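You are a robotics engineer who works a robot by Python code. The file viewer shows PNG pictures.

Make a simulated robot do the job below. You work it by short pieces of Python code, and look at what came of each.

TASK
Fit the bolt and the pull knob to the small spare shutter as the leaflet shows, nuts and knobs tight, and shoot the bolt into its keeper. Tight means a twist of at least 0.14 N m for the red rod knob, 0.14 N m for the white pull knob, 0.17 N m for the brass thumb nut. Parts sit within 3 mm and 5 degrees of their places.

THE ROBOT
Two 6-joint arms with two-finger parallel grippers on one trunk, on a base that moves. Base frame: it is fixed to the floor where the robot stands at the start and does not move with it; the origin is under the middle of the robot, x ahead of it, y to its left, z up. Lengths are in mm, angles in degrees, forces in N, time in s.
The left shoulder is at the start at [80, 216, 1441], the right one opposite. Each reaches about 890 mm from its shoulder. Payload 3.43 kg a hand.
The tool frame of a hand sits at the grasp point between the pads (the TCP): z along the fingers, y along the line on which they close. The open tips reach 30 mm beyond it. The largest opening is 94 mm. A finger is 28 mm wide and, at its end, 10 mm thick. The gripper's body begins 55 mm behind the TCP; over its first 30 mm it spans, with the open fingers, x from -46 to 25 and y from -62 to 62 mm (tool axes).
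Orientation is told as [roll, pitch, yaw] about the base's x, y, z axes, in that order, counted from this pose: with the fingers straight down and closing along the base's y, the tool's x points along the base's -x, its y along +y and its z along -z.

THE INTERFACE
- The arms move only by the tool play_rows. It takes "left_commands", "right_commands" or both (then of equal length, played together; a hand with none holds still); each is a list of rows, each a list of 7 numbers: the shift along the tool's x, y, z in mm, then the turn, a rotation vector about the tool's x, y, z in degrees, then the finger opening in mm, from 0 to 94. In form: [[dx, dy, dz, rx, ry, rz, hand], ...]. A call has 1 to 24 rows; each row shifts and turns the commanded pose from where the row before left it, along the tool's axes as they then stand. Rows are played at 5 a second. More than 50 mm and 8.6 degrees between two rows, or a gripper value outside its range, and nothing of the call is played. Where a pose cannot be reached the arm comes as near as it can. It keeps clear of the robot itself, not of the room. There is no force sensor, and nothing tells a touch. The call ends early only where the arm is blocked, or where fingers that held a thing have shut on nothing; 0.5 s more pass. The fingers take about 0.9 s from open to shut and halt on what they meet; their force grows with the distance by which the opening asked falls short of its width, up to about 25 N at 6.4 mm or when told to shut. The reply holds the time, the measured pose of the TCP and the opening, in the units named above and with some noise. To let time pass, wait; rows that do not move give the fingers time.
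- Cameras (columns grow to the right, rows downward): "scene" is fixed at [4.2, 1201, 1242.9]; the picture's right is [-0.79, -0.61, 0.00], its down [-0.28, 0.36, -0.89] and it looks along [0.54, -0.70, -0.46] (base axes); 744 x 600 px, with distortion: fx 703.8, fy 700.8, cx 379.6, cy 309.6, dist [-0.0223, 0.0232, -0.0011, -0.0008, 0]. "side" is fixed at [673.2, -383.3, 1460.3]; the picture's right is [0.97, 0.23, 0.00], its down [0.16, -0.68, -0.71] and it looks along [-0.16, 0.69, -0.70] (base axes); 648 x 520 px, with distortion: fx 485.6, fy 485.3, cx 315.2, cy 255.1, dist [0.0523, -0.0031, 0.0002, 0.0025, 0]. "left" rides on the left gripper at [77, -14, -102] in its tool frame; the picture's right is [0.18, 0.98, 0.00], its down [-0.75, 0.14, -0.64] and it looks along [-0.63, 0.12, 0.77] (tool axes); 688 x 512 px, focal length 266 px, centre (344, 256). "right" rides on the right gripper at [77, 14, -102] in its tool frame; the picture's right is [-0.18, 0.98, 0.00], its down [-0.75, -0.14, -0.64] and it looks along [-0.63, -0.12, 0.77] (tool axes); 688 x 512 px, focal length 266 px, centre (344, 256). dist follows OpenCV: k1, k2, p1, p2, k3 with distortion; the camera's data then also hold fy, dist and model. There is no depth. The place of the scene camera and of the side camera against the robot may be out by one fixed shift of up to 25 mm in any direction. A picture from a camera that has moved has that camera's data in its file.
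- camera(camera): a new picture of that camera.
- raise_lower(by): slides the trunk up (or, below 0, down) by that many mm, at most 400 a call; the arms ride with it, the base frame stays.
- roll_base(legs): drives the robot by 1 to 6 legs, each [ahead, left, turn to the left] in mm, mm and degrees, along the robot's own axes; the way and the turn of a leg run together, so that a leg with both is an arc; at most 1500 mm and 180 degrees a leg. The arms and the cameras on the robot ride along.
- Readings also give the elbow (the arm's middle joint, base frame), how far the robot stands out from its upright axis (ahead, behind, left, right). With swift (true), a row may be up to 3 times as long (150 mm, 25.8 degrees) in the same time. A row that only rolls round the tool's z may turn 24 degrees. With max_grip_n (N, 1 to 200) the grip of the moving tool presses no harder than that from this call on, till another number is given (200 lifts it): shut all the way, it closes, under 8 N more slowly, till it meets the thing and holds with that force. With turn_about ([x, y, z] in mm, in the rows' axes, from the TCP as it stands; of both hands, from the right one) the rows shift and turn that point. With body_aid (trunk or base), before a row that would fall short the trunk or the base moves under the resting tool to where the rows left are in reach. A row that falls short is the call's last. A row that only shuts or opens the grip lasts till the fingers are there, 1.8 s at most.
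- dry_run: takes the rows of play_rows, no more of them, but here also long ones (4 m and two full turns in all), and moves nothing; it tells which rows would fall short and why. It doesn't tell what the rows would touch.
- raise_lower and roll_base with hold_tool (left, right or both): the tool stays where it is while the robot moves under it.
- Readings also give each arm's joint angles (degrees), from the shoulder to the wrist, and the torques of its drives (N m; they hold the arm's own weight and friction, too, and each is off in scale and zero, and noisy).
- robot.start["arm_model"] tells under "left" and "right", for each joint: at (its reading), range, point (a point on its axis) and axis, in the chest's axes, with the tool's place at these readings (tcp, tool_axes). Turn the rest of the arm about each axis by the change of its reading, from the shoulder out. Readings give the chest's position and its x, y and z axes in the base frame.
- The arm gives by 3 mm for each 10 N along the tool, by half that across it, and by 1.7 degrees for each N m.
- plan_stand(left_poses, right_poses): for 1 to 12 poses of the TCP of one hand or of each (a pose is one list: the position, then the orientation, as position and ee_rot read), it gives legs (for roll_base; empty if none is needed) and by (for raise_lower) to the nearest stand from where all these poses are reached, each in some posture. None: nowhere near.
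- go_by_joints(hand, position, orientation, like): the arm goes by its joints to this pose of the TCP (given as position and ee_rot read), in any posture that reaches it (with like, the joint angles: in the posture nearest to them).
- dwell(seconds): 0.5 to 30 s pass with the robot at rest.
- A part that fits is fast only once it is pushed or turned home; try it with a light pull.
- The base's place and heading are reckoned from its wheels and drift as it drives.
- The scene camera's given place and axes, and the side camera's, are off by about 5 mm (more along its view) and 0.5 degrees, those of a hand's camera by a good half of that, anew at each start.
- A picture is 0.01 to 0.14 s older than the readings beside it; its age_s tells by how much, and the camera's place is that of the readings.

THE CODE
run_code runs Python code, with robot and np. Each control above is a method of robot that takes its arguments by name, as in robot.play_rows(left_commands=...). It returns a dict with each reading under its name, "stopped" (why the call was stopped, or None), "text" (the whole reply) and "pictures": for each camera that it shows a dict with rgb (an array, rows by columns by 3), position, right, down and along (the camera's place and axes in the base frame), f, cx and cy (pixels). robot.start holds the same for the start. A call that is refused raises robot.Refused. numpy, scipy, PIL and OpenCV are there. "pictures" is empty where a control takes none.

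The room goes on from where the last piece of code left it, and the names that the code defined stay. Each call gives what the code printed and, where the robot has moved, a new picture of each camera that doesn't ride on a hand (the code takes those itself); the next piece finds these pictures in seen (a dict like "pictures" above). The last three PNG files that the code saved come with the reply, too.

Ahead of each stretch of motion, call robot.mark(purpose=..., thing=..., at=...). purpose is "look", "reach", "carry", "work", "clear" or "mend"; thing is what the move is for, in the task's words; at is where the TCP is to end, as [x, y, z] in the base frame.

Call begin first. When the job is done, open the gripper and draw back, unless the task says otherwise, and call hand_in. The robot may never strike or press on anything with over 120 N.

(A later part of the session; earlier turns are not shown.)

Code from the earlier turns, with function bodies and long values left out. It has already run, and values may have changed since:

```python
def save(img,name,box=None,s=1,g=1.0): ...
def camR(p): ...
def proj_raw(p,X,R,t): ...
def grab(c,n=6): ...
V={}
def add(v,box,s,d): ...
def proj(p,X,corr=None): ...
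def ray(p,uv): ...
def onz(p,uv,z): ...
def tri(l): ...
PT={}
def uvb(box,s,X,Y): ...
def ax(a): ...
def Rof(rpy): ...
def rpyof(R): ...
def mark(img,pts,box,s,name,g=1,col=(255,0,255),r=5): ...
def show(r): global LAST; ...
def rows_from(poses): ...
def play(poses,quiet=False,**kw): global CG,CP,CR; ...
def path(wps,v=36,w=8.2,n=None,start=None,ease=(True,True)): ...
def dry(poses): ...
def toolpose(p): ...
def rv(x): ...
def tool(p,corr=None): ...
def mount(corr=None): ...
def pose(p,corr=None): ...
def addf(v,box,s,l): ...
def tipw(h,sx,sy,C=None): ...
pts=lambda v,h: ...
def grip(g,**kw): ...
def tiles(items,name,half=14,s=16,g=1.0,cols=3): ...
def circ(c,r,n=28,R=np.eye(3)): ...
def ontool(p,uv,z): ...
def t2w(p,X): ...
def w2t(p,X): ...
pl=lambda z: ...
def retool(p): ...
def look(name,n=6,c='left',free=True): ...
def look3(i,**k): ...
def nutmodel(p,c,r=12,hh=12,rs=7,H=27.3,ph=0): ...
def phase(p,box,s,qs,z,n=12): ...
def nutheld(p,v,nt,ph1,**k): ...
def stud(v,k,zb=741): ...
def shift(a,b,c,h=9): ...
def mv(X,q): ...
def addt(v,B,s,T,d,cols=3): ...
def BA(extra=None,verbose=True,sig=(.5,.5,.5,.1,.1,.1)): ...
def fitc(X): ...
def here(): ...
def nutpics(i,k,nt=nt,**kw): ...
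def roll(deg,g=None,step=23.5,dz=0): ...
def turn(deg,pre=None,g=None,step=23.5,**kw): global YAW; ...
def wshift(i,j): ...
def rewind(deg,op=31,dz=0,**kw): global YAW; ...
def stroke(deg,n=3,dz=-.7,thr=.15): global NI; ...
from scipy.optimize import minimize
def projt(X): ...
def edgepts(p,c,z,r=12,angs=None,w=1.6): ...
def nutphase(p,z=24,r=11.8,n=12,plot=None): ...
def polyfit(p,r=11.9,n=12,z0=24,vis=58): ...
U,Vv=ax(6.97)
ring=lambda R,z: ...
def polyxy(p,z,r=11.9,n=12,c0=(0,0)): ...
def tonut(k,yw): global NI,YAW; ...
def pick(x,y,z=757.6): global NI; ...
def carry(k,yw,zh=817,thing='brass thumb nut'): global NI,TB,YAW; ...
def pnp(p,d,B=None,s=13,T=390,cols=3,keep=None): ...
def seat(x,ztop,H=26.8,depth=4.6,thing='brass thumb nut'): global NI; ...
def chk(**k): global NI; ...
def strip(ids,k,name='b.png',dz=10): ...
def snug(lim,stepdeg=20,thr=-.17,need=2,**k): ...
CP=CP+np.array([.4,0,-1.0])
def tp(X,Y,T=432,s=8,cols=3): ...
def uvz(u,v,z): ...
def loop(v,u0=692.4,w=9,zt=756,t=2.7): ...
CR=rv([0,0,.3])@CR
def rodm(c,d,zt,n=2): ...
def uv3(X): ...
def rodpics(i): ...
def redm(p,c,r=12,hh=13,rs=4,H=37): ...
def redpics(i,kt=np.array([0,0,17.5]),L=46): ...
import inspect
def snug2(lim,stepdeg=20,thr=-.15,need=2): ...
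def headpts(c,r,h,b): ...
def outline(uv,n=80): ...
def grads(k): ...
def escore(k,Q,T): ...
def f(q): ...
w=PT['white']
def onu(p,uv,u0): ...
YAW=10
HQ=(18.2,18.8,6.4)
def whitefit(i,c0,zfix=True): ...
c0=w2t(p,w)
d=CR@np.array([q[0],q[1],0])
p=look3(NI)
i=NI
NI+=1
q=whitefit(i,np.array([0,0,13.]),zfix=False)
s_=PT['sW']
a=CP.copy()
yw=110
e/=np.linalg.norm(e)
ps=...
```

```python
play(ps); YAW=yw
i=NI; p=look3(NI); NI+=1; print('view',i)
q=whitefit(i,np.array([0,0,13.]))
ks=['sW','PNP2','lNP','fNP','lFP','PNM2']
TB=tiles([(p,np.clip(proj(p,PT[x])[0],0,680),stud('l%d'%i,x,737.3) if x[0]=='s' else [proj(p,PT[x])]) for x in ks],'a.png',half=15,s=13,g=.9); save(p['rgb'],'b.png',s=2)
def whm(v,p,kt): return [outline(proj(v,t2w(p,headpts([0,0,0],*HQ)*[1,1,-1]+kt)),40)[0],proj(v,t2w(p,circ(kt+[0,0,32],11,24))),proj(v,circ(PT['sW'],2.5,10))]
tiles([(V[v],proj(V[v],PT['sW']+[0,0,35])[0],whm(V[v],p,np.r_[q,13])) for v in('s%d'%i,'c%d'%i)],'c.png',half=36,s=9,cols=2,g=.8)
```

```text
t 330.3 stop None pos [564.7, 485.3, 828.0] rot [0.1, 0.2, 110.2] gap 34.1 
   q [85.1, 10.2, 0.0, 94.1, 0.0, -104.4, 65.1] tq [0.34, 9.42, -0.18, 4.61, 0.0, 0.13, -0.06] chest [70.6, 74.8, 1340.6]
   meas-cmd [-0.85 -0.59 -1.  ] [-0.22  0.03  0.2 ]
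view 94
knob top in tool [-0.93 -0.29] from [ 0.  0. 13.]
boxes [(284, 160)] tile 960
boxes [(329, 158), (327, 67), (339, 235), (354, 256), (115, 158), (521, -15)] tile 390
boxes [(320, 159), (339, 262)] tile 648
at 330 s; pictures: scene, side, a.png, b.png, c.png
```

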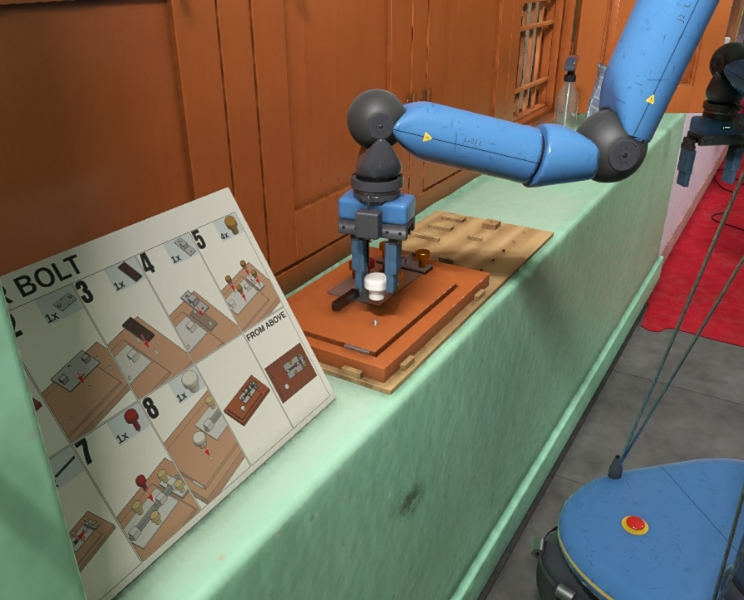

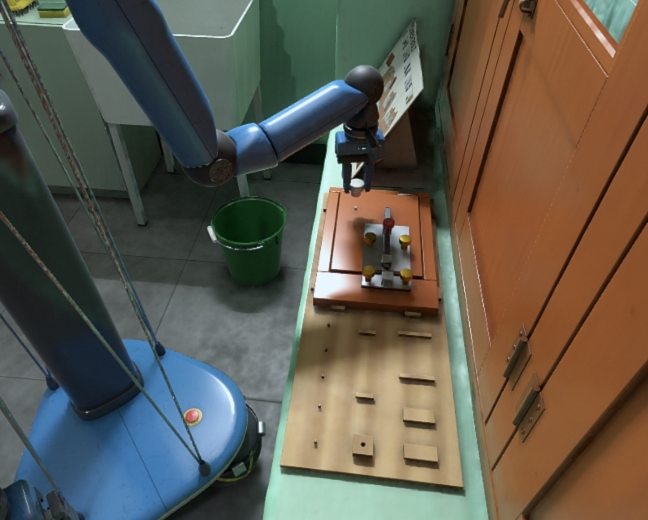

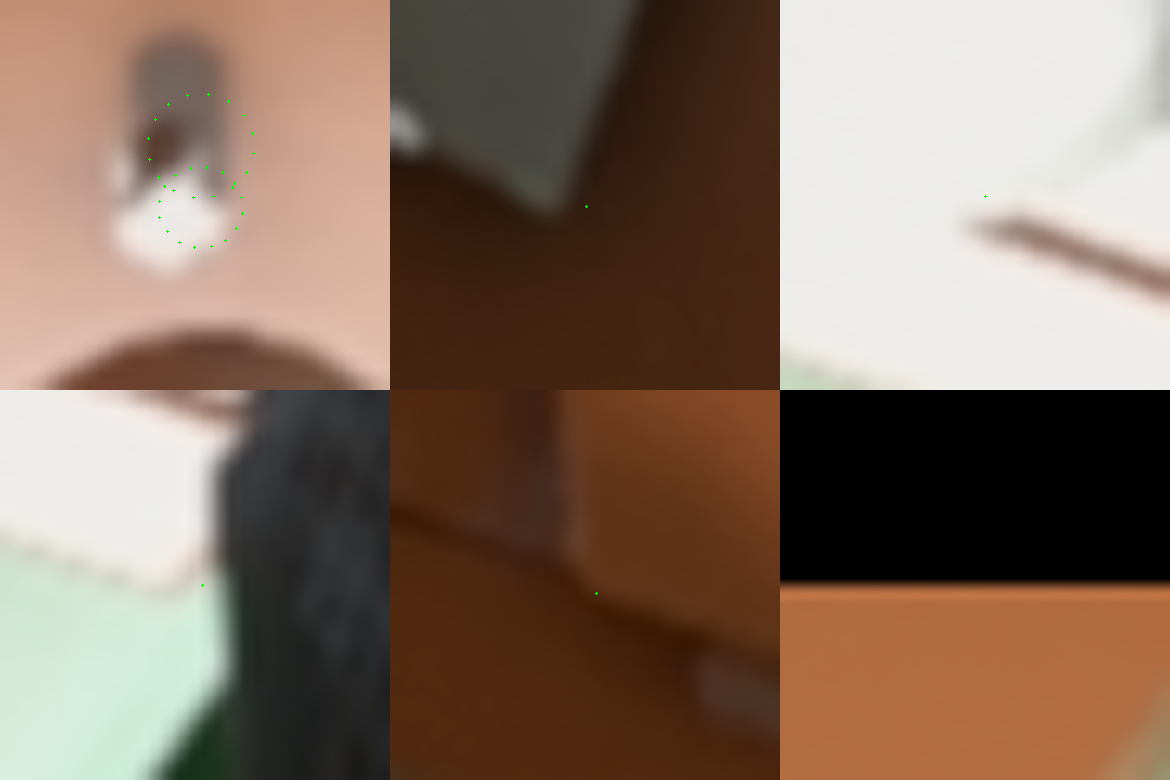

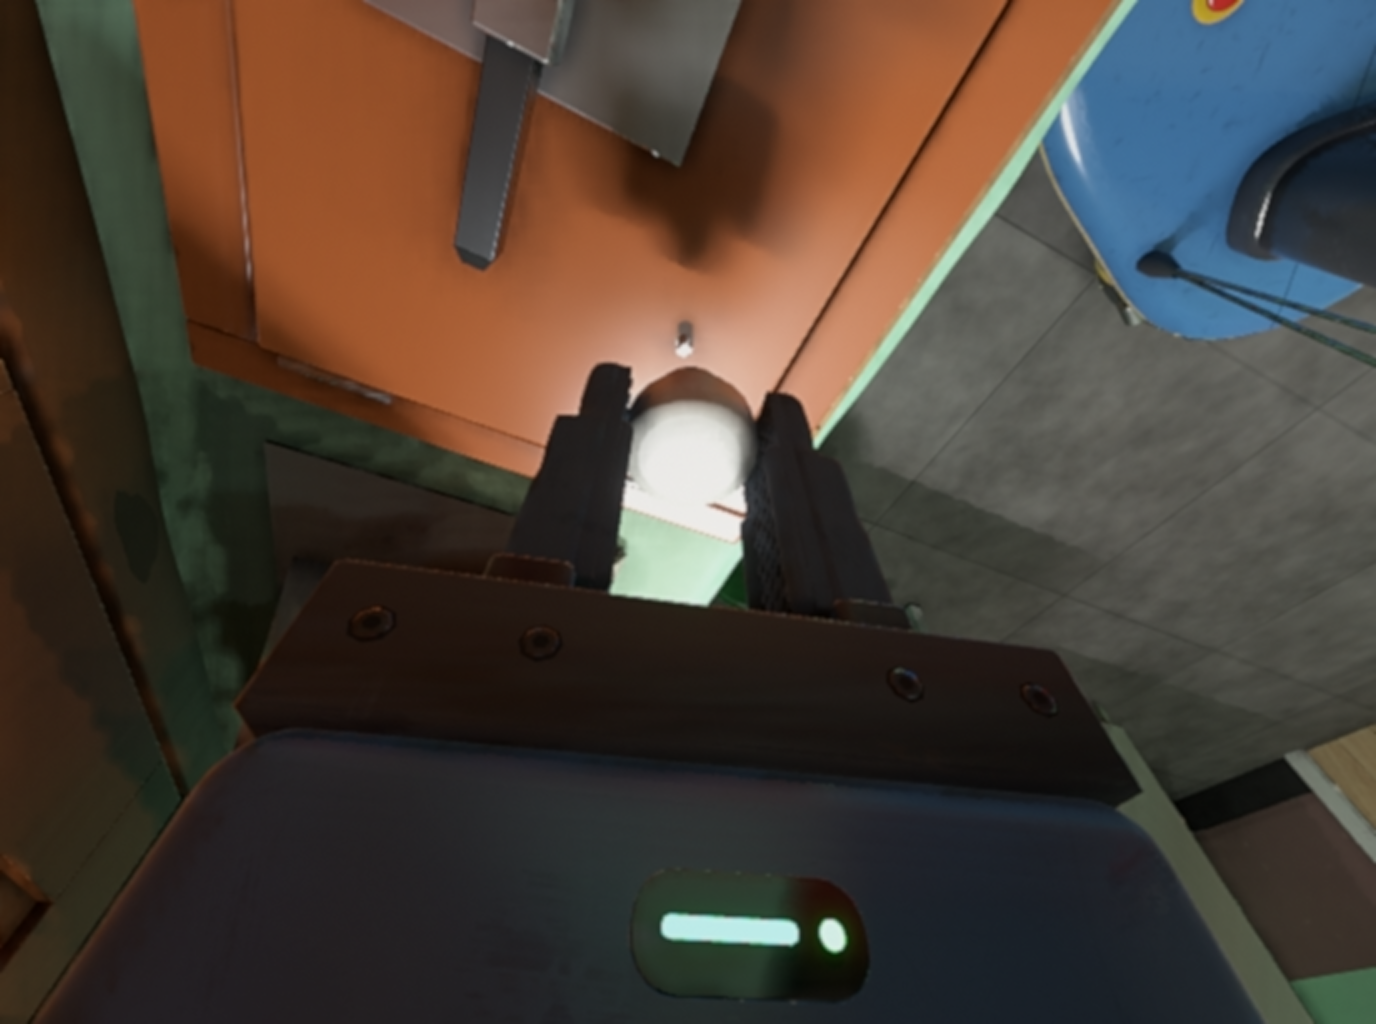

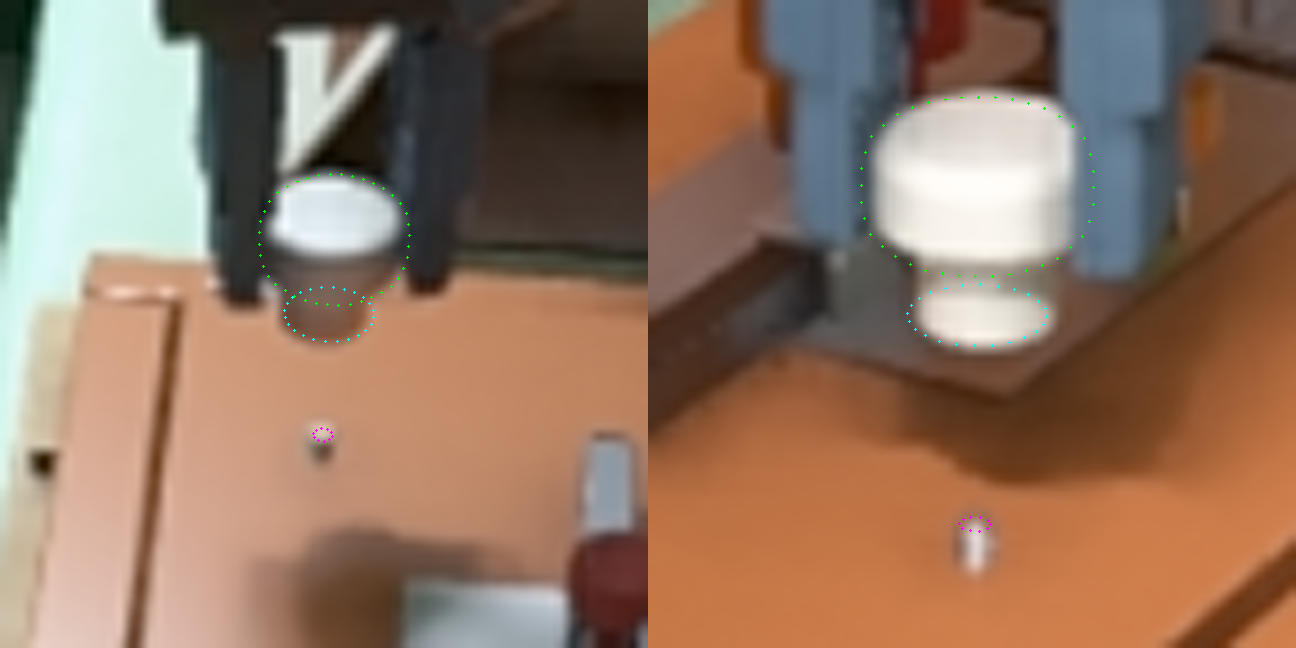

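```python
p=V['l94']; x=pnp(p,dict(sW=(170,228),PNP2=(555,221),lNP=(962,226),fNP=(175,602)))
print(CP,tool(p)[1])
for v in('s94','c94'): print(v,proj(V[v],t2w(p,[[q[0],q[1],45]])),proj(V[v],PT['sW']))
tiles([(V[v],proj(V[v],PT['sW']+[0,0,35])[0],whm(V[v],p,np.r_[-.7,-.25,13])) for v in('s94','c94')],'c.png',half=30,s=11,cols=2,g=.8)
q=whitefit(94,np.array([0,0,13.]))
```

```text
d [-1.11 -1.23 -1.46 -0.04 -0.01  0.09] res [ 0.17 -0.03 -0.4   0.58 -0.18 -1.66  0.75  0.37]
in tool [-1.45 -2.23 81.43]
[565.55 485.89 829.  ] [564.16 484.41 827.19]
s94 [[355.45 194.21]] [[355.39 206.83]]
c94 [[376.26 297.33]] [[374.87 319.73]]
boxes [(326, 165), (345, 268)] tile 660
knob top in tool [-0.93 -0.29] from [ 0.  0. 13.]
boxes [(284, 160)] tile 960
at 330 s; pictures: c.png, a.png
```

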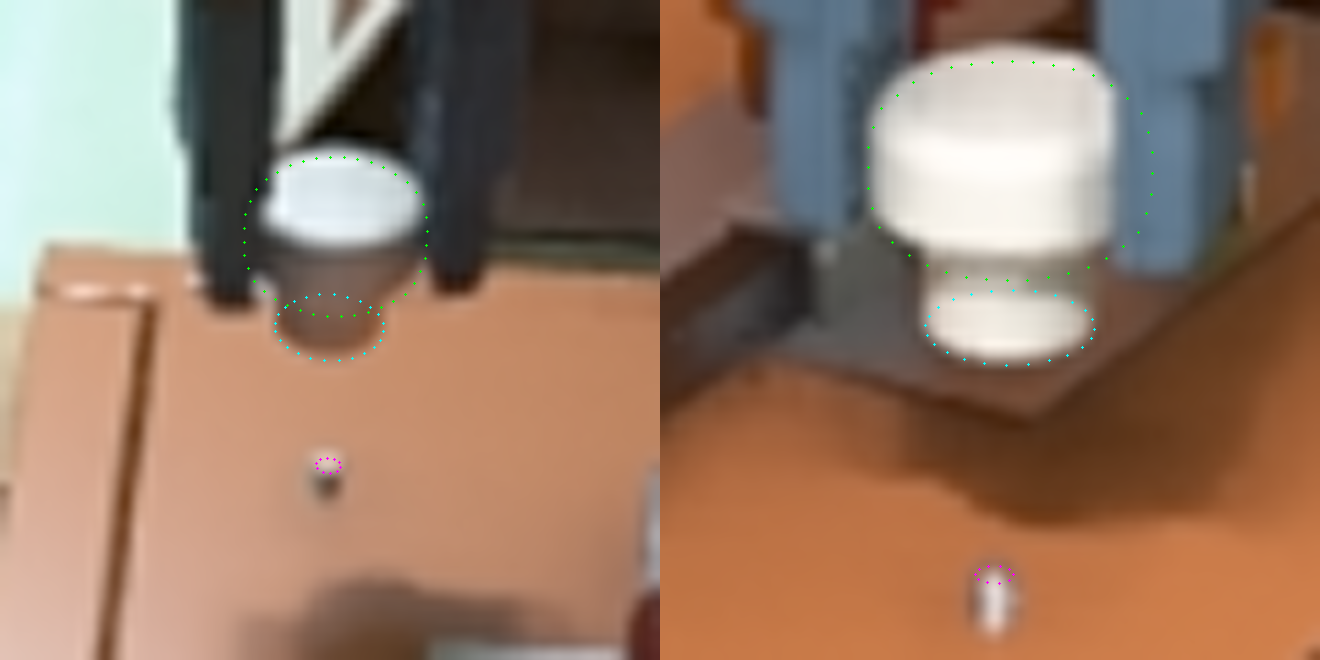

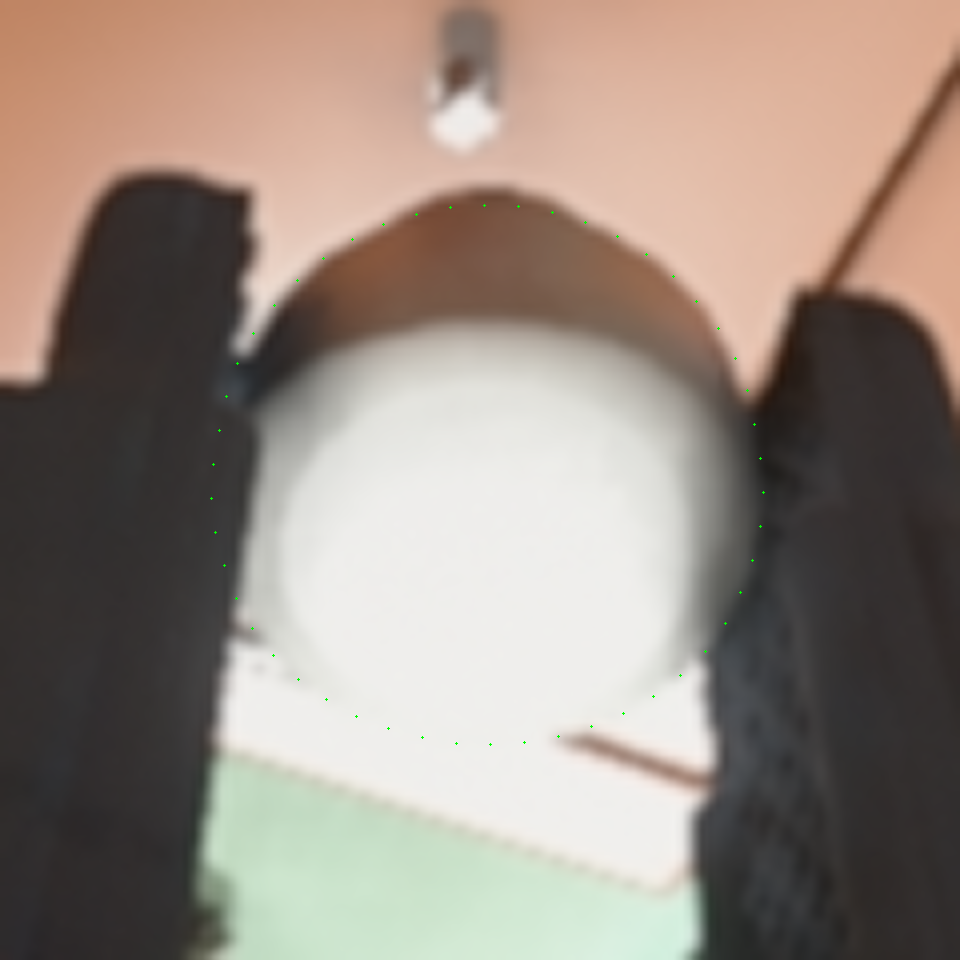

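```python
d=CR@np.array([-1.1,-1.9,0])
robot.mark(purpose='carry',thing='white pull knob',at=[CP[0]+d[0],CP[1]+d[1],786])
play(path([[CP[0]+d[0],CP[1]+d[1],805,0,0,YAW,0],[CP[0]+d[0],CP[1]+d[1],795.5,0,0,YAW,0]],v=9,start=here()))
i=NI; p=look3(NI); NI+=1; print('view',i)
p0=V['l94']
# landmarks on the leaf as seen in view 94
LM={'PNP2':PT['PNP2'],'rodend':onz(p0,(237,129),749),'hinge':onz(p0,(166,190),735),'guide':onz(p0,(274,31),756)}
tiles([(pp,proj(pp,X)[0],[proj(pp,X)]) for pp in(p0,p) for X in [LM['PNP2'],LM['rodend'],PT['lNP']]],'a.png',half=15,s=13,g=.8); save(p['rgb'],'b.png',s=2)
tiles([(V[v],proj(V[v],PT['sW']+[0,0,15])[0],whm(V[v],p,np.r_[-.7,-.25,12.5])) for v in('s%d'%i,'c%d'%i)],'c.png',half=24,s=14,cols=2,g=.8)
```

```text
t 331.7 stop None pos [566.6, 487.9, 794.3] rot [0.0, 0.1, 110.2] gap 34.1 
   q [85.1, 10.2, 0.0, 88.2, 0.0, -98.4, 65.0] tq [0.15, 9.15, -0.19, 4.9, 0.0, 0.07, -0.01] chest [70.6, 74.8, 1340.6]
   meas-cmd [-0.36  0.33 -1.2 ] [-0.09 -0.03  0.2 ]
view 95
boxes [(324, 69), (222, 114), (337, 236), (331, 75), (210, 128), (343, 259)] tile 390
boxes [(332, 178), (351, 287)] tile 672
at 332 s; pictures: scene, side, a.png, b.png, c.png
```

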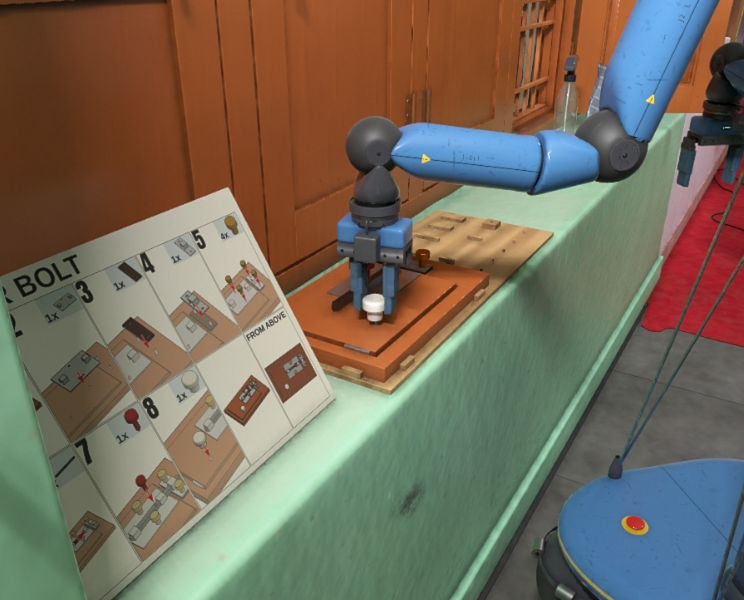

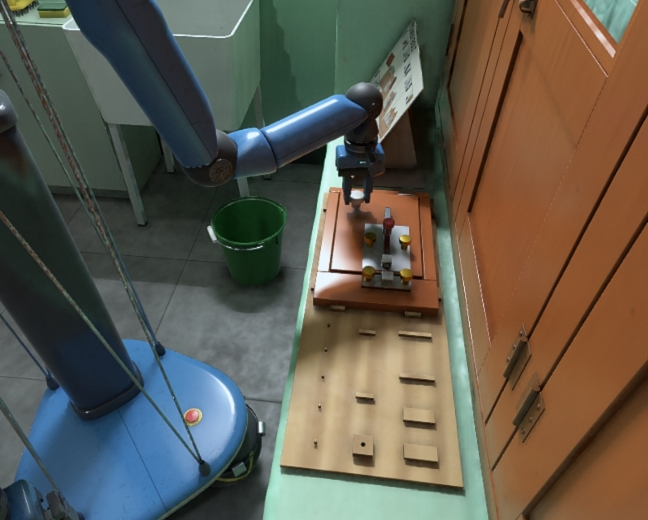

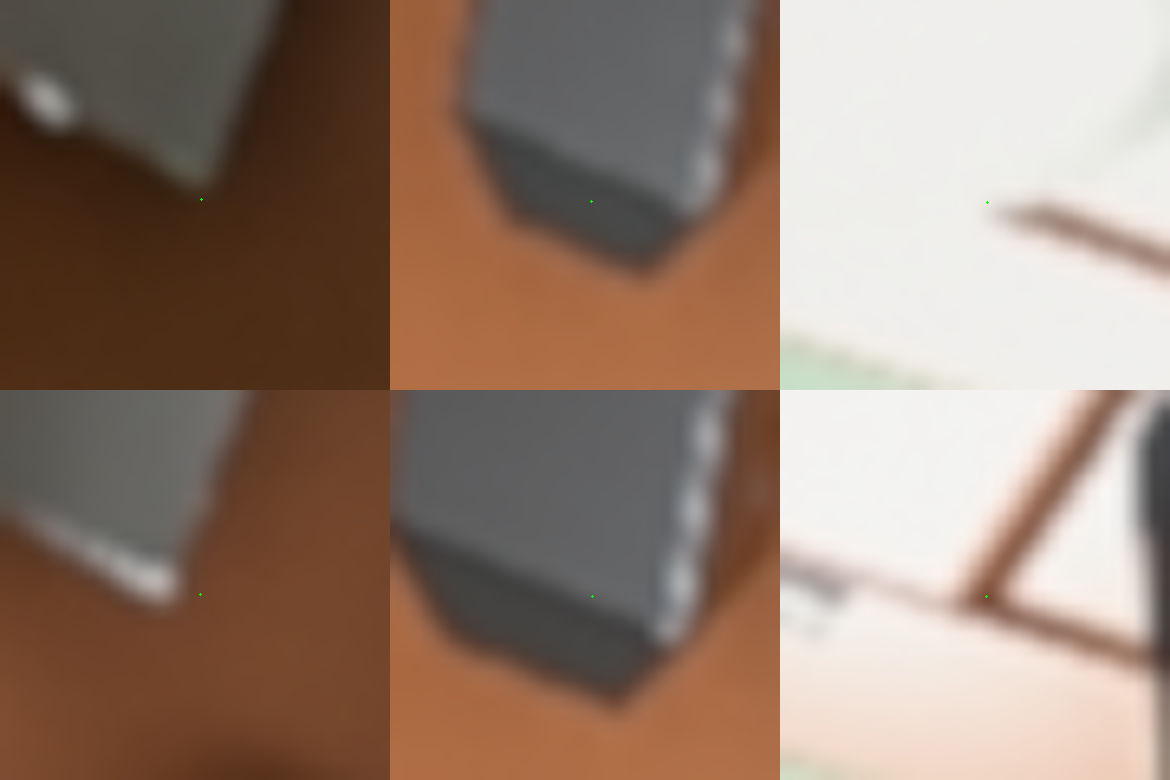

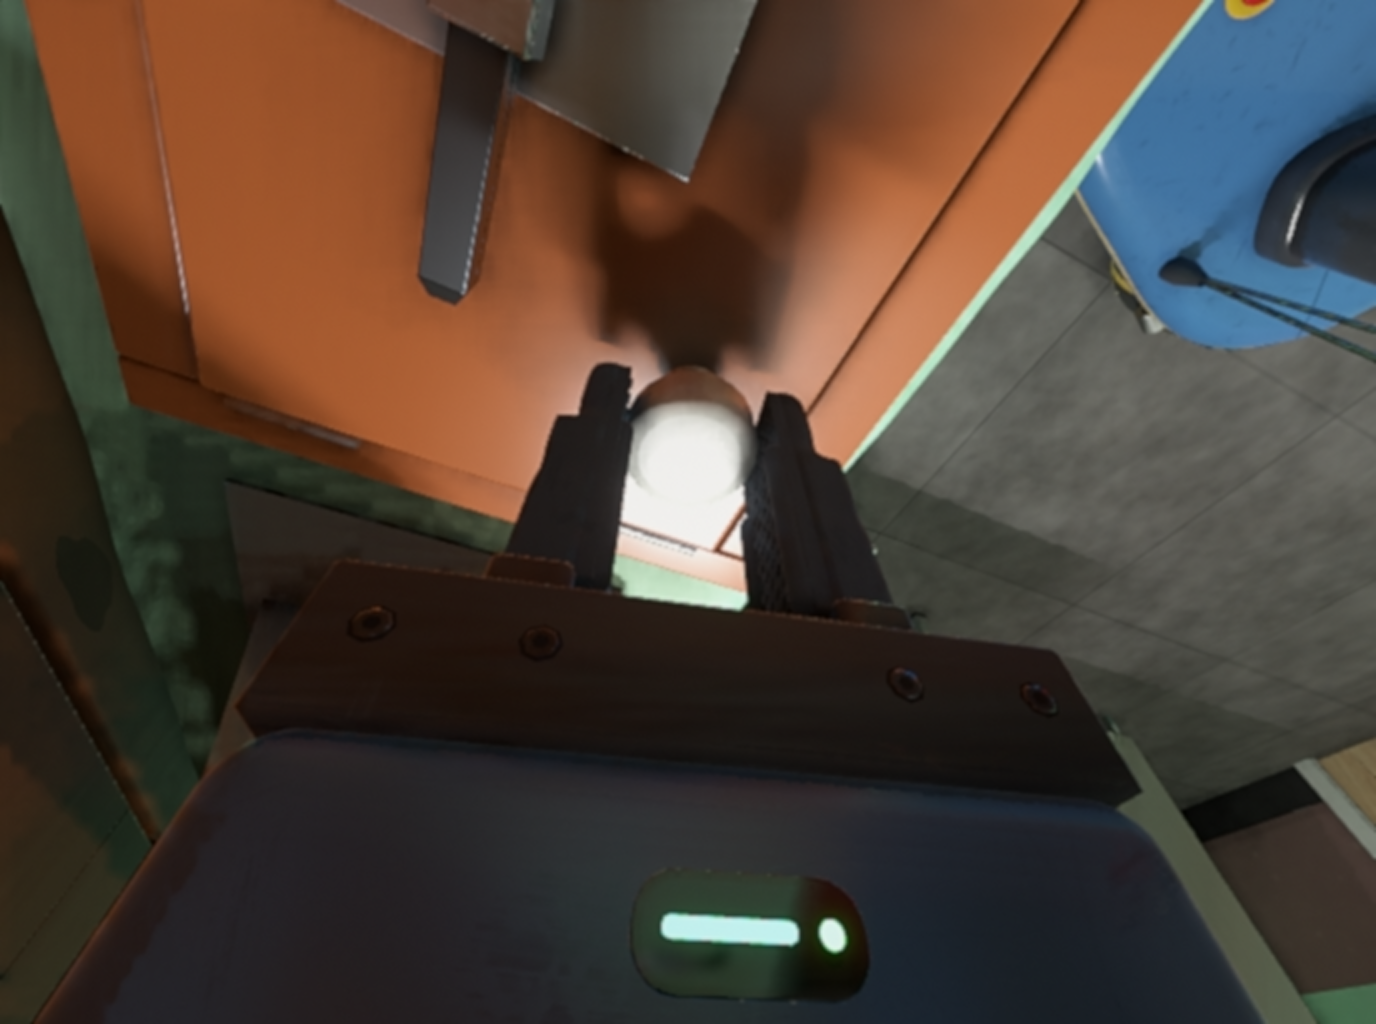

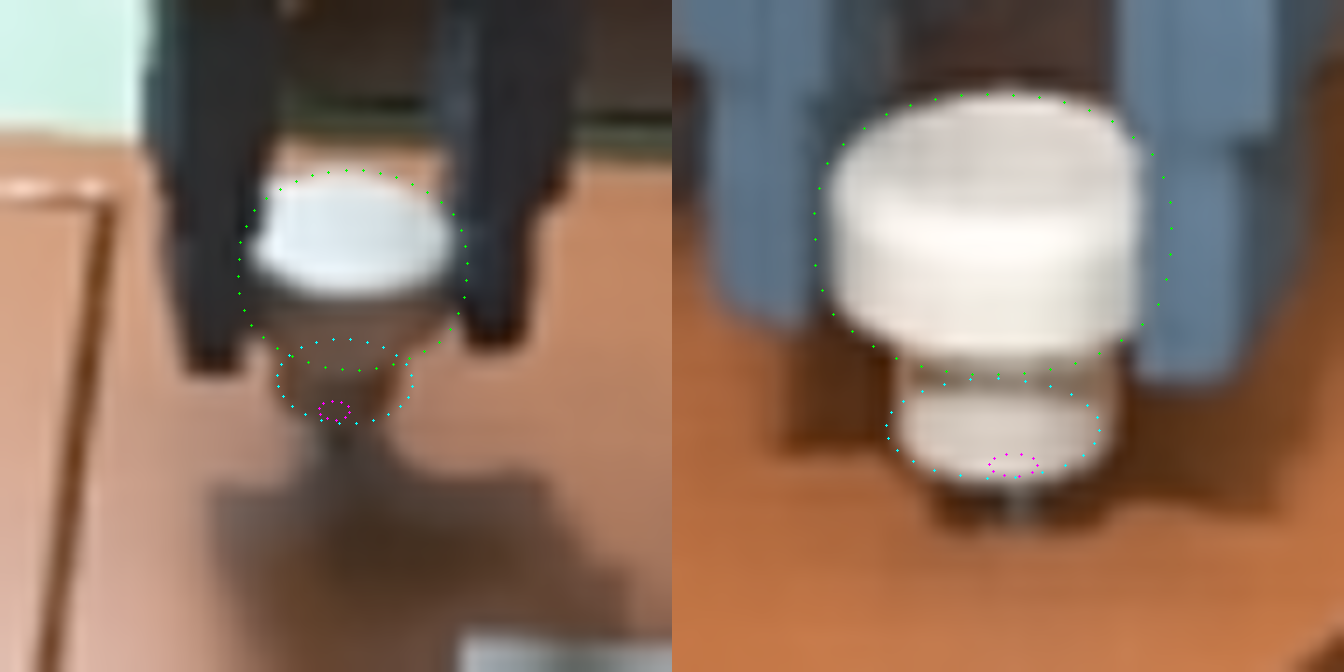

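```python
B=[(324, 69), (222, 114), (337, 236), (331, 75), (210, 128), (343, 259)]
def U(X,Y): return uvb(B[int(Y//390)*3+int(X//390)],13,X%390,Y%390)
Uax=np.array(uvz(1,0,0))
for k,a,z in [('w1',(207,200),740.4),('w2',(462,112),751.8),('w3',(695,217),751.8),('w4',(645,280),749.5),('w5',(512,222),749.5)]: PT[k]=onz(p0,U(*a),z)
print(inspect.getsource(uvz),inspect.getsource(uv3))
```

```text
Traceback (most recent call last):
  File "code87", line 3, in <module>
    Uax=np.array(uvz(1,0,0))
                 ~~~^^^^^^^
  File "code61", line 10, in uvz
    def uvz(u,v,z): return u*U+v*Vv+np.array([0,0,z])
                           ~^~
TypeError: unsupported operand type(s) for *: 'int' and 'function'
at 332 s; pictures: none, as the robot has not moved
```

```python
U=np.array([Vv[1],-Vv[0],0.]); print(U,Vv,uv3(PT['white']))
def UU(X,Y): return uvb(B[int(Y//390)*3+int(X//390)],13,X%390,Y%390)
for k,a,z in [('w1',(207,200),740.4),('w2',(462,112),751.8),('w3',(695,217),751.8),('w4',(645,280),749.5),('w5',(512,222),749.5)]: PT[k]=onz(p0,UU(*a),z); print(k,uv3(PT[k]))
p=V['l95']; pnp(p,dict(w1=(174,612),w2=(392,525),w3=(678,645),w4=(618,712),w5=(455,645),lNP=(968,600)),B=B)
print('stud in tool',w2t(p,PT['sW']),tool(p)[1],CP)
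tiles([(V[v],proj(V[v],PT['sW']+[0,0,15])[0],whm(V[v],p,np.r_[-.7,-.25,12.5])) for v in('s95','c95')],'c.png',half=24,s=14,cols=2,g=.8)
```

```text
[0.99 0.12 0.  ] [-0.12  0.99  0.  ] [765.81  77.04 741.  ]
w1 [643.38 365.33 740.4 ]
w2 [698.02 409.33 751.8 ]
w3 [687.29 409.55 751.8 ]
w4 [689.46 414.3  749.5 ]
w5 [695.75 414.22 749.5 ]
d [-0.75 -1.01 -1.03  0.04  0.11 -0.09] res [-0.6   0.28  0.21 -0.58 -0.42 -0.64  0.53 -0.41  1.   -0.18  0.17  1.58]
in tool [ 52.83 -10.88  53.61]
stud in tool [ 0.13  0.33 48.31] [566.09 486.61 794.07] [566.96 487.57 795.5 ]
boxes [(332, 178), (351, 287)] tile 672
at 332 s; pictures: c.png
```

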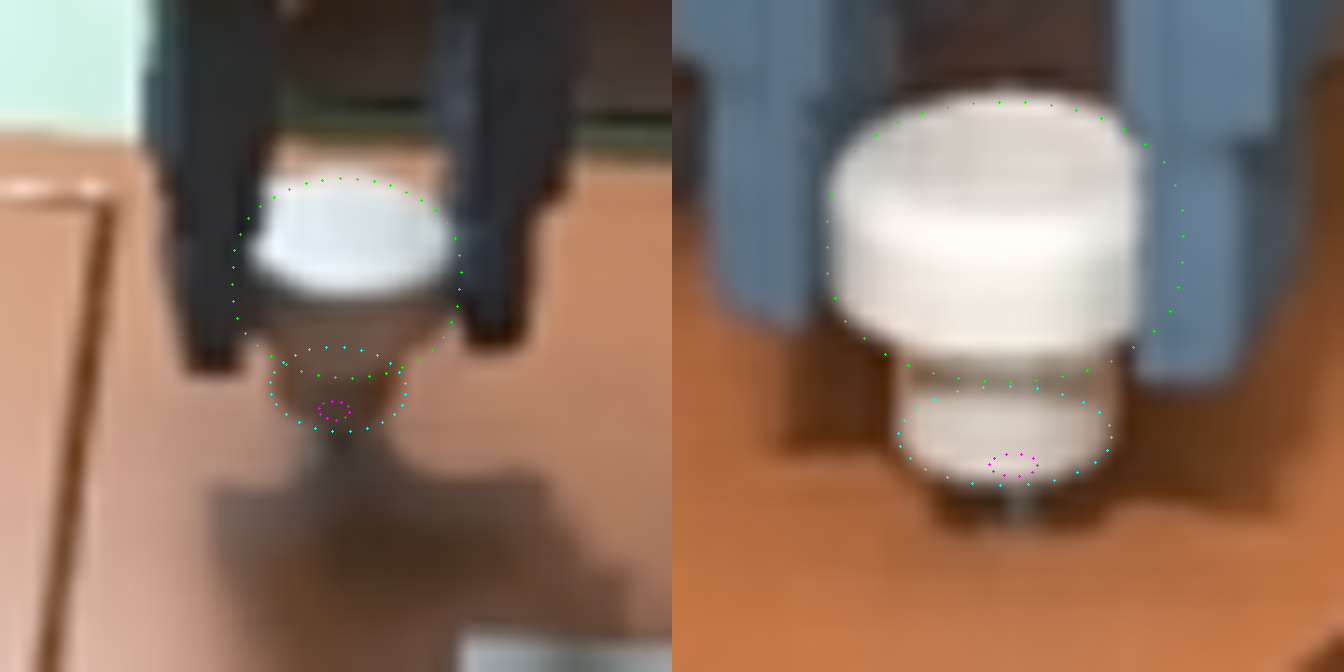

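```python
d=CR@np.array([.3,.6,0])
robot.mark(purpose='work',thing='white pull knob',at=[CP[0]+d[0],CP[1]+d[1],782.5])
play(path([[CP[0]+d[0],CP[1]+d[1],792.5,0,0,YAW,0],[CP[0]+d[0],CP[1]+d[1],786.2,0,0,YAW,0]],v=4,start=here()))
i=NI; p=look3(NI,free=False); NI+=1; print('view',i,wshift(95,i))
q=whitefit(i,np.array([0,0,13.]))
tiles([(V[v],proj(V[v],PT['sW']+[0,0,15])[0],whm(V[v],p,np.r_[-.7,-.25,12.5])) for v in('s%d'%i,'c%d'%i)],'c.png',half=24,s=14,cols=2,g=.8)
```

```text
t 332.5 stop None pos [565.9, 487.2, 787.1] rot [-0.2, 0.1, 110.2] gap 34.1 
   q [85.1, 10.1, 0.0, 86.8, 0.1, -96.9, 65.0] tq [0.28, 8.0, -0.2, 3.36, -0.18, -0.34, 0.01] chest [69.8, 75.4, 1341.9]
   meas-cmd [-0.59  0.11  0.9 ] [-0.03 -0.22  0.2 ]
view 96 [-0.76 -0.62 -7.  ]
knob top in tool [-0.7  -0.07] from [ 0.  0. 13.]
boxes [(285, 159)] tile 960
boxes [(332, 178), (351, 287)] tile 672
at 332 s; pictures: scene, side, a.png, c.png
```

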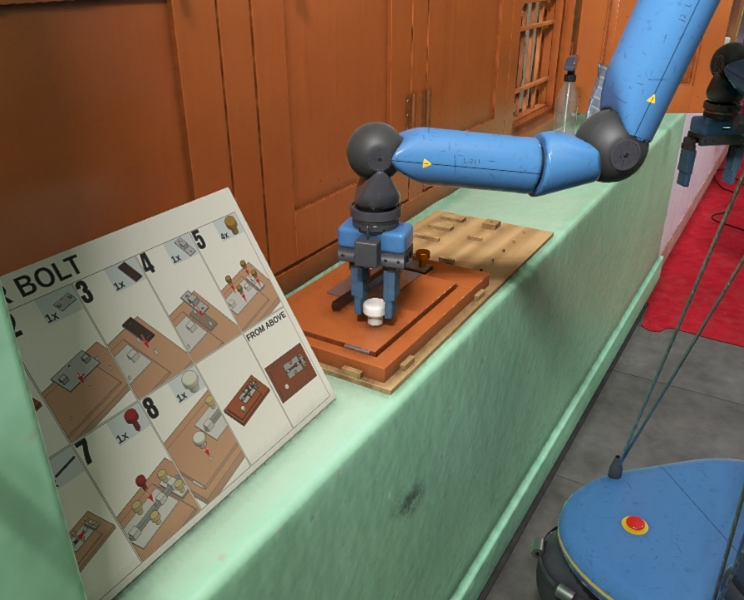

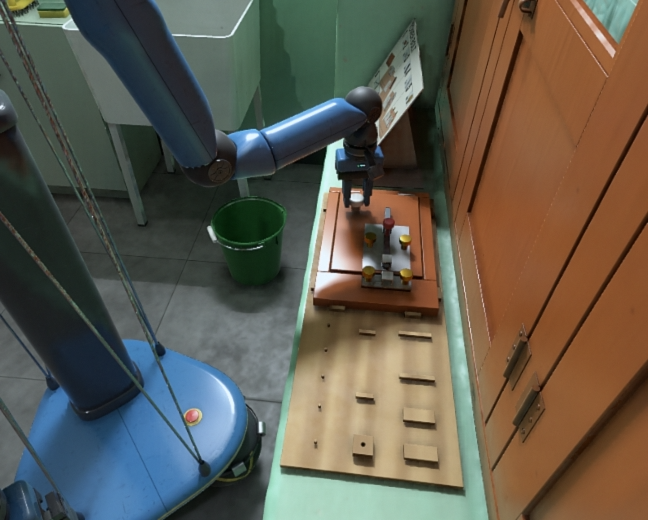

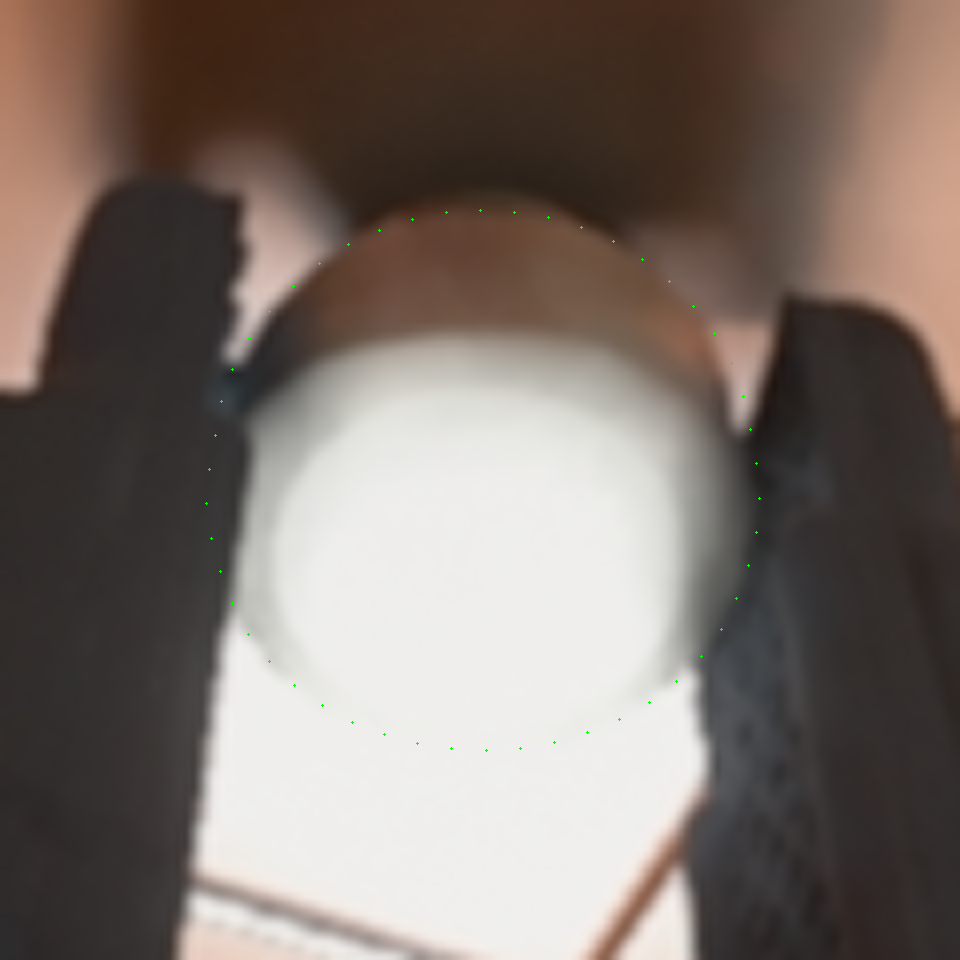

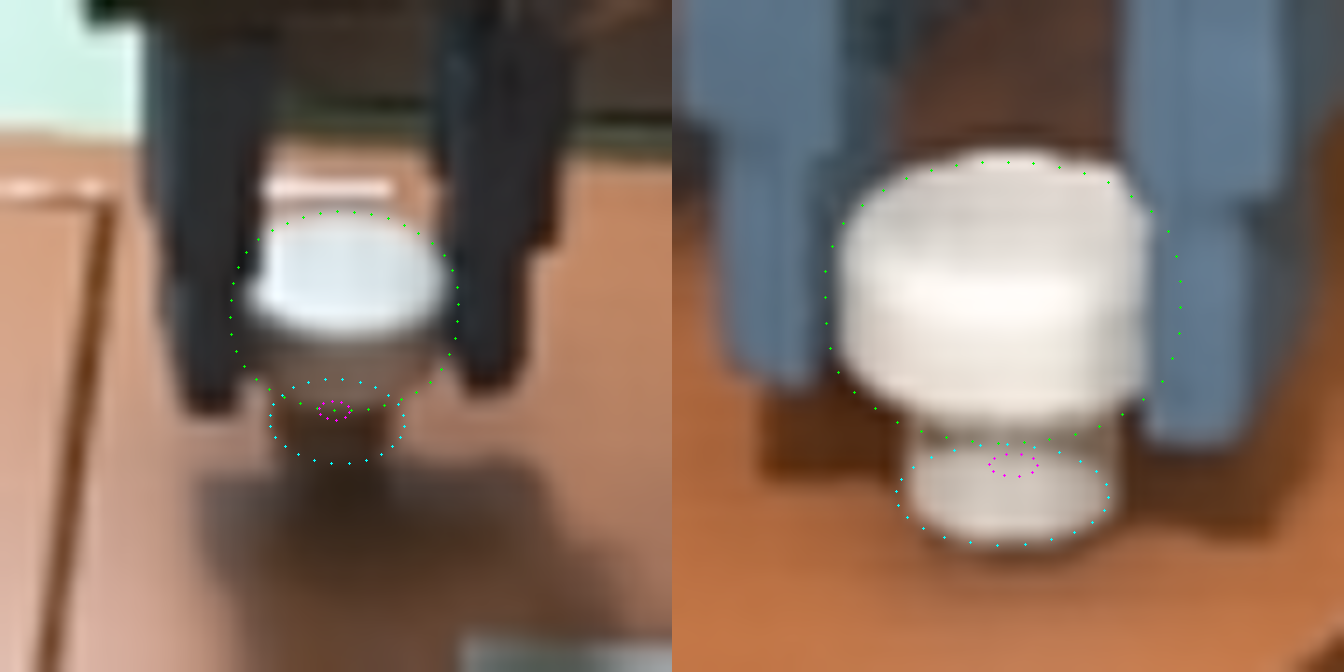

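```python
r=turn(230,pre=[0,0,-.6],step=20)
i=NI; p=look3(NI,free=False); NI+=1; print('view',i,wshift(96,i))
q=whitefit(i,np.array([0,0,13.]))
tiles([(V[v],proj(V[v],PT['sW']+[0,0,15])[0],whm(V[v],p,np.r_[-.7,-.25,12.5])) for v in('s%d'%i,'c%d'%i)],'c.png',half=24,s=14,cols=2,g=.8)
```

```text
t 335.4 stop None pos [565.3, 488.9, 787.2] rot [-0.2, 0.4, -119.5] gap 34.1 
   q [85.0, 10.0, 0.0, 86.9, -0.2, -96.6, -164.7] tq [-0.84, 7.41, -0.21, 4.08, 0.25, -0.44, -0.08] chest [68.9, 75.9, 1342.4]
   meas-cmd [-1.19  1.81  1.6 ] [ 0.45 -0.02  0.5 ]
view 97 [ 0.29  0.33 -0.54]
knob top in tool [-0.22 -0.44] from [ 0.  0. 13.]
boxes [(284, 159)] tile 960
boxes [(332, 178), (351, 287)] tile 672
at 335 s; pictures: scene, side, a.png, c.png
```

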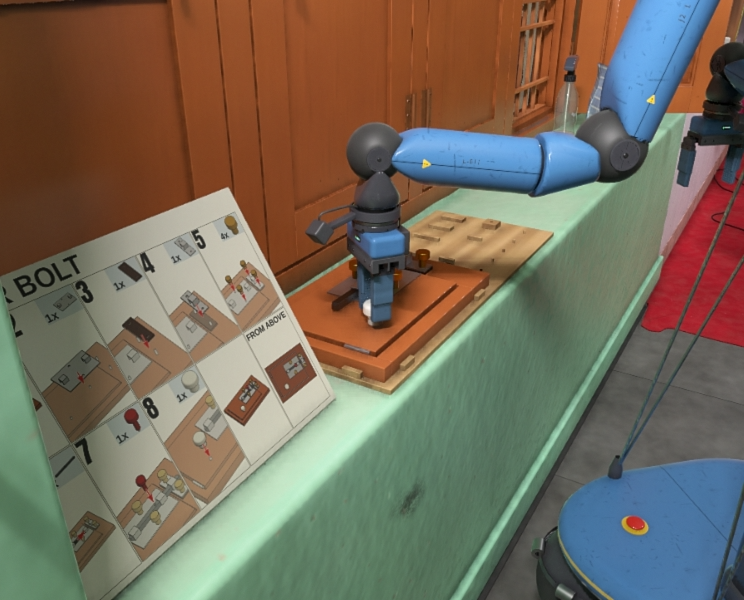

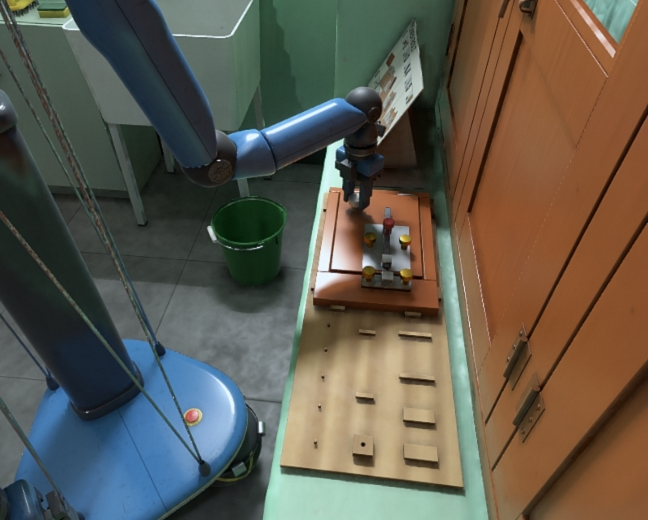

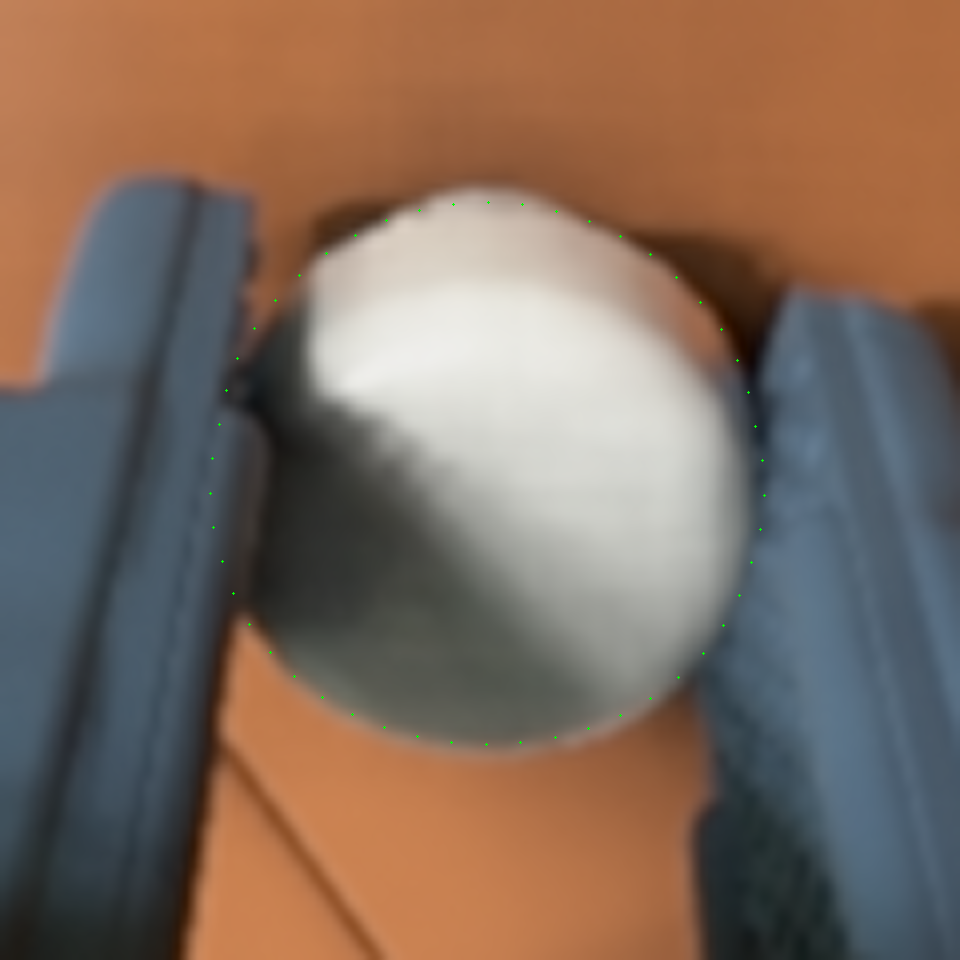

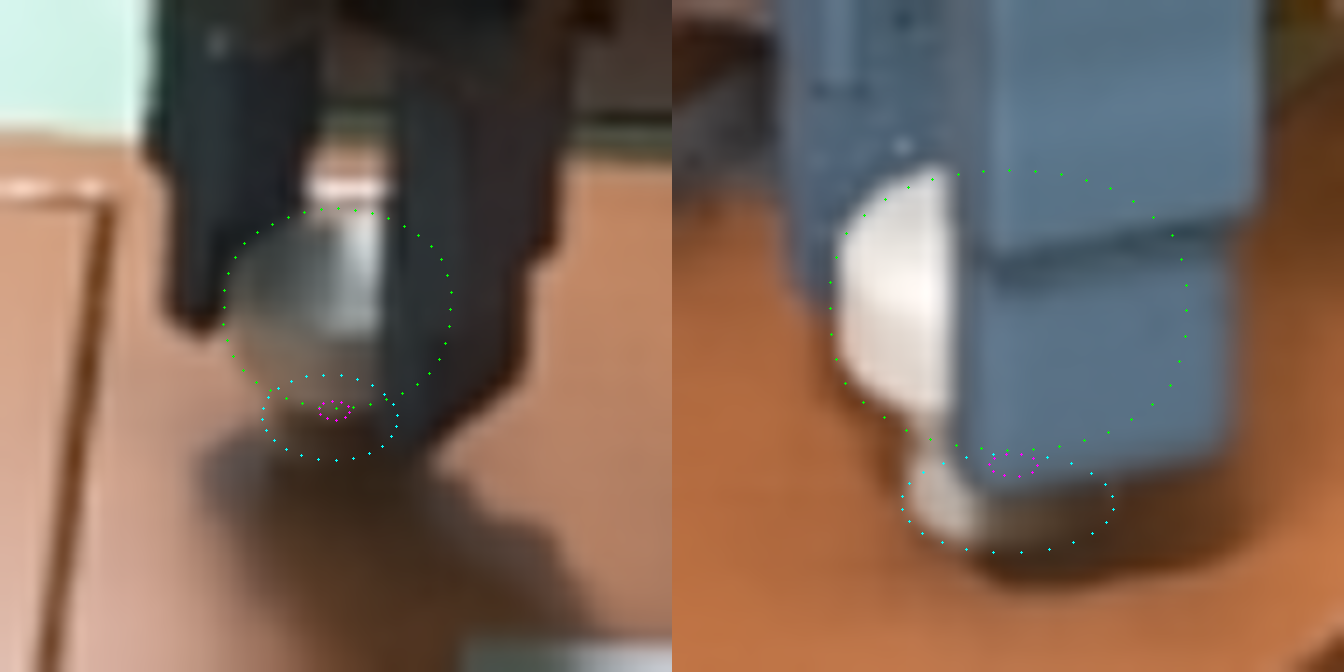

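```python
robot.mark(purpose='work',thing='white pull knob',at=[CP[0],CP[1],CP[2]-.7])
rewind(330,op=43)
r=turn(330,pre=[0,0,-.7])
i=NI; p=look3(NI,free=False); NI+=1; print('view',i,wshift(97,i))
q=whitefit(i,np.array([0,0,12.]))
tiles([(V[v],proj(V[v],PT['sW']+[0,0,15])[0],whm(V[v],p,np.r_[-.7,-.25,12.5])) for v in('s%d'%i,'c%d'%i)],'c.png',half=24,s=14,cols=2,g=.8)
```

```text
t 340.2 stop None pos [565.8, 488.1, 785.0] rot [0.0, -0.1, -149.7] gap 34.1 
   q [85.1, 10.1, 0.0, 86.5, 0.0, -96.7, 165.1] tq [0.08, 9.3, -0.18, 4.57, 0.05, -0.71, -0.04] chest [70.5, 76.3, 1341.4]
   meas-cmd [-0.69  1.01 -0.6 ] [-0.05  0.09  0.3 ]
t 344.2 stop None pos [565.2, 486.6, 782.6] rot [0.0, -0.1, -119.8] gap 34.1 
   q [85.2, 10.2, 0.0, 86.2, 0.0, -96.5, -165.1] tq [-0.19, 10.92, -0.21, 6.06, -0.05, 0.03, 0.05] chest [70.4, 76.1, 1341.3]
   meas-cmd [-1.29 -0.49 -2.3 ] [-0.09  0.05  0.2 ]
view 98 [ 0.08  1.68 -2.86]
knob top in tool [-0.26 -0.52] from [ 0.  0. 12.]
boxes [(284, 160)] tile 960
boxes [(332, 178), (351, 287)] tile 672
at 344 s; pictures: scene, side, a.png, c.png
```

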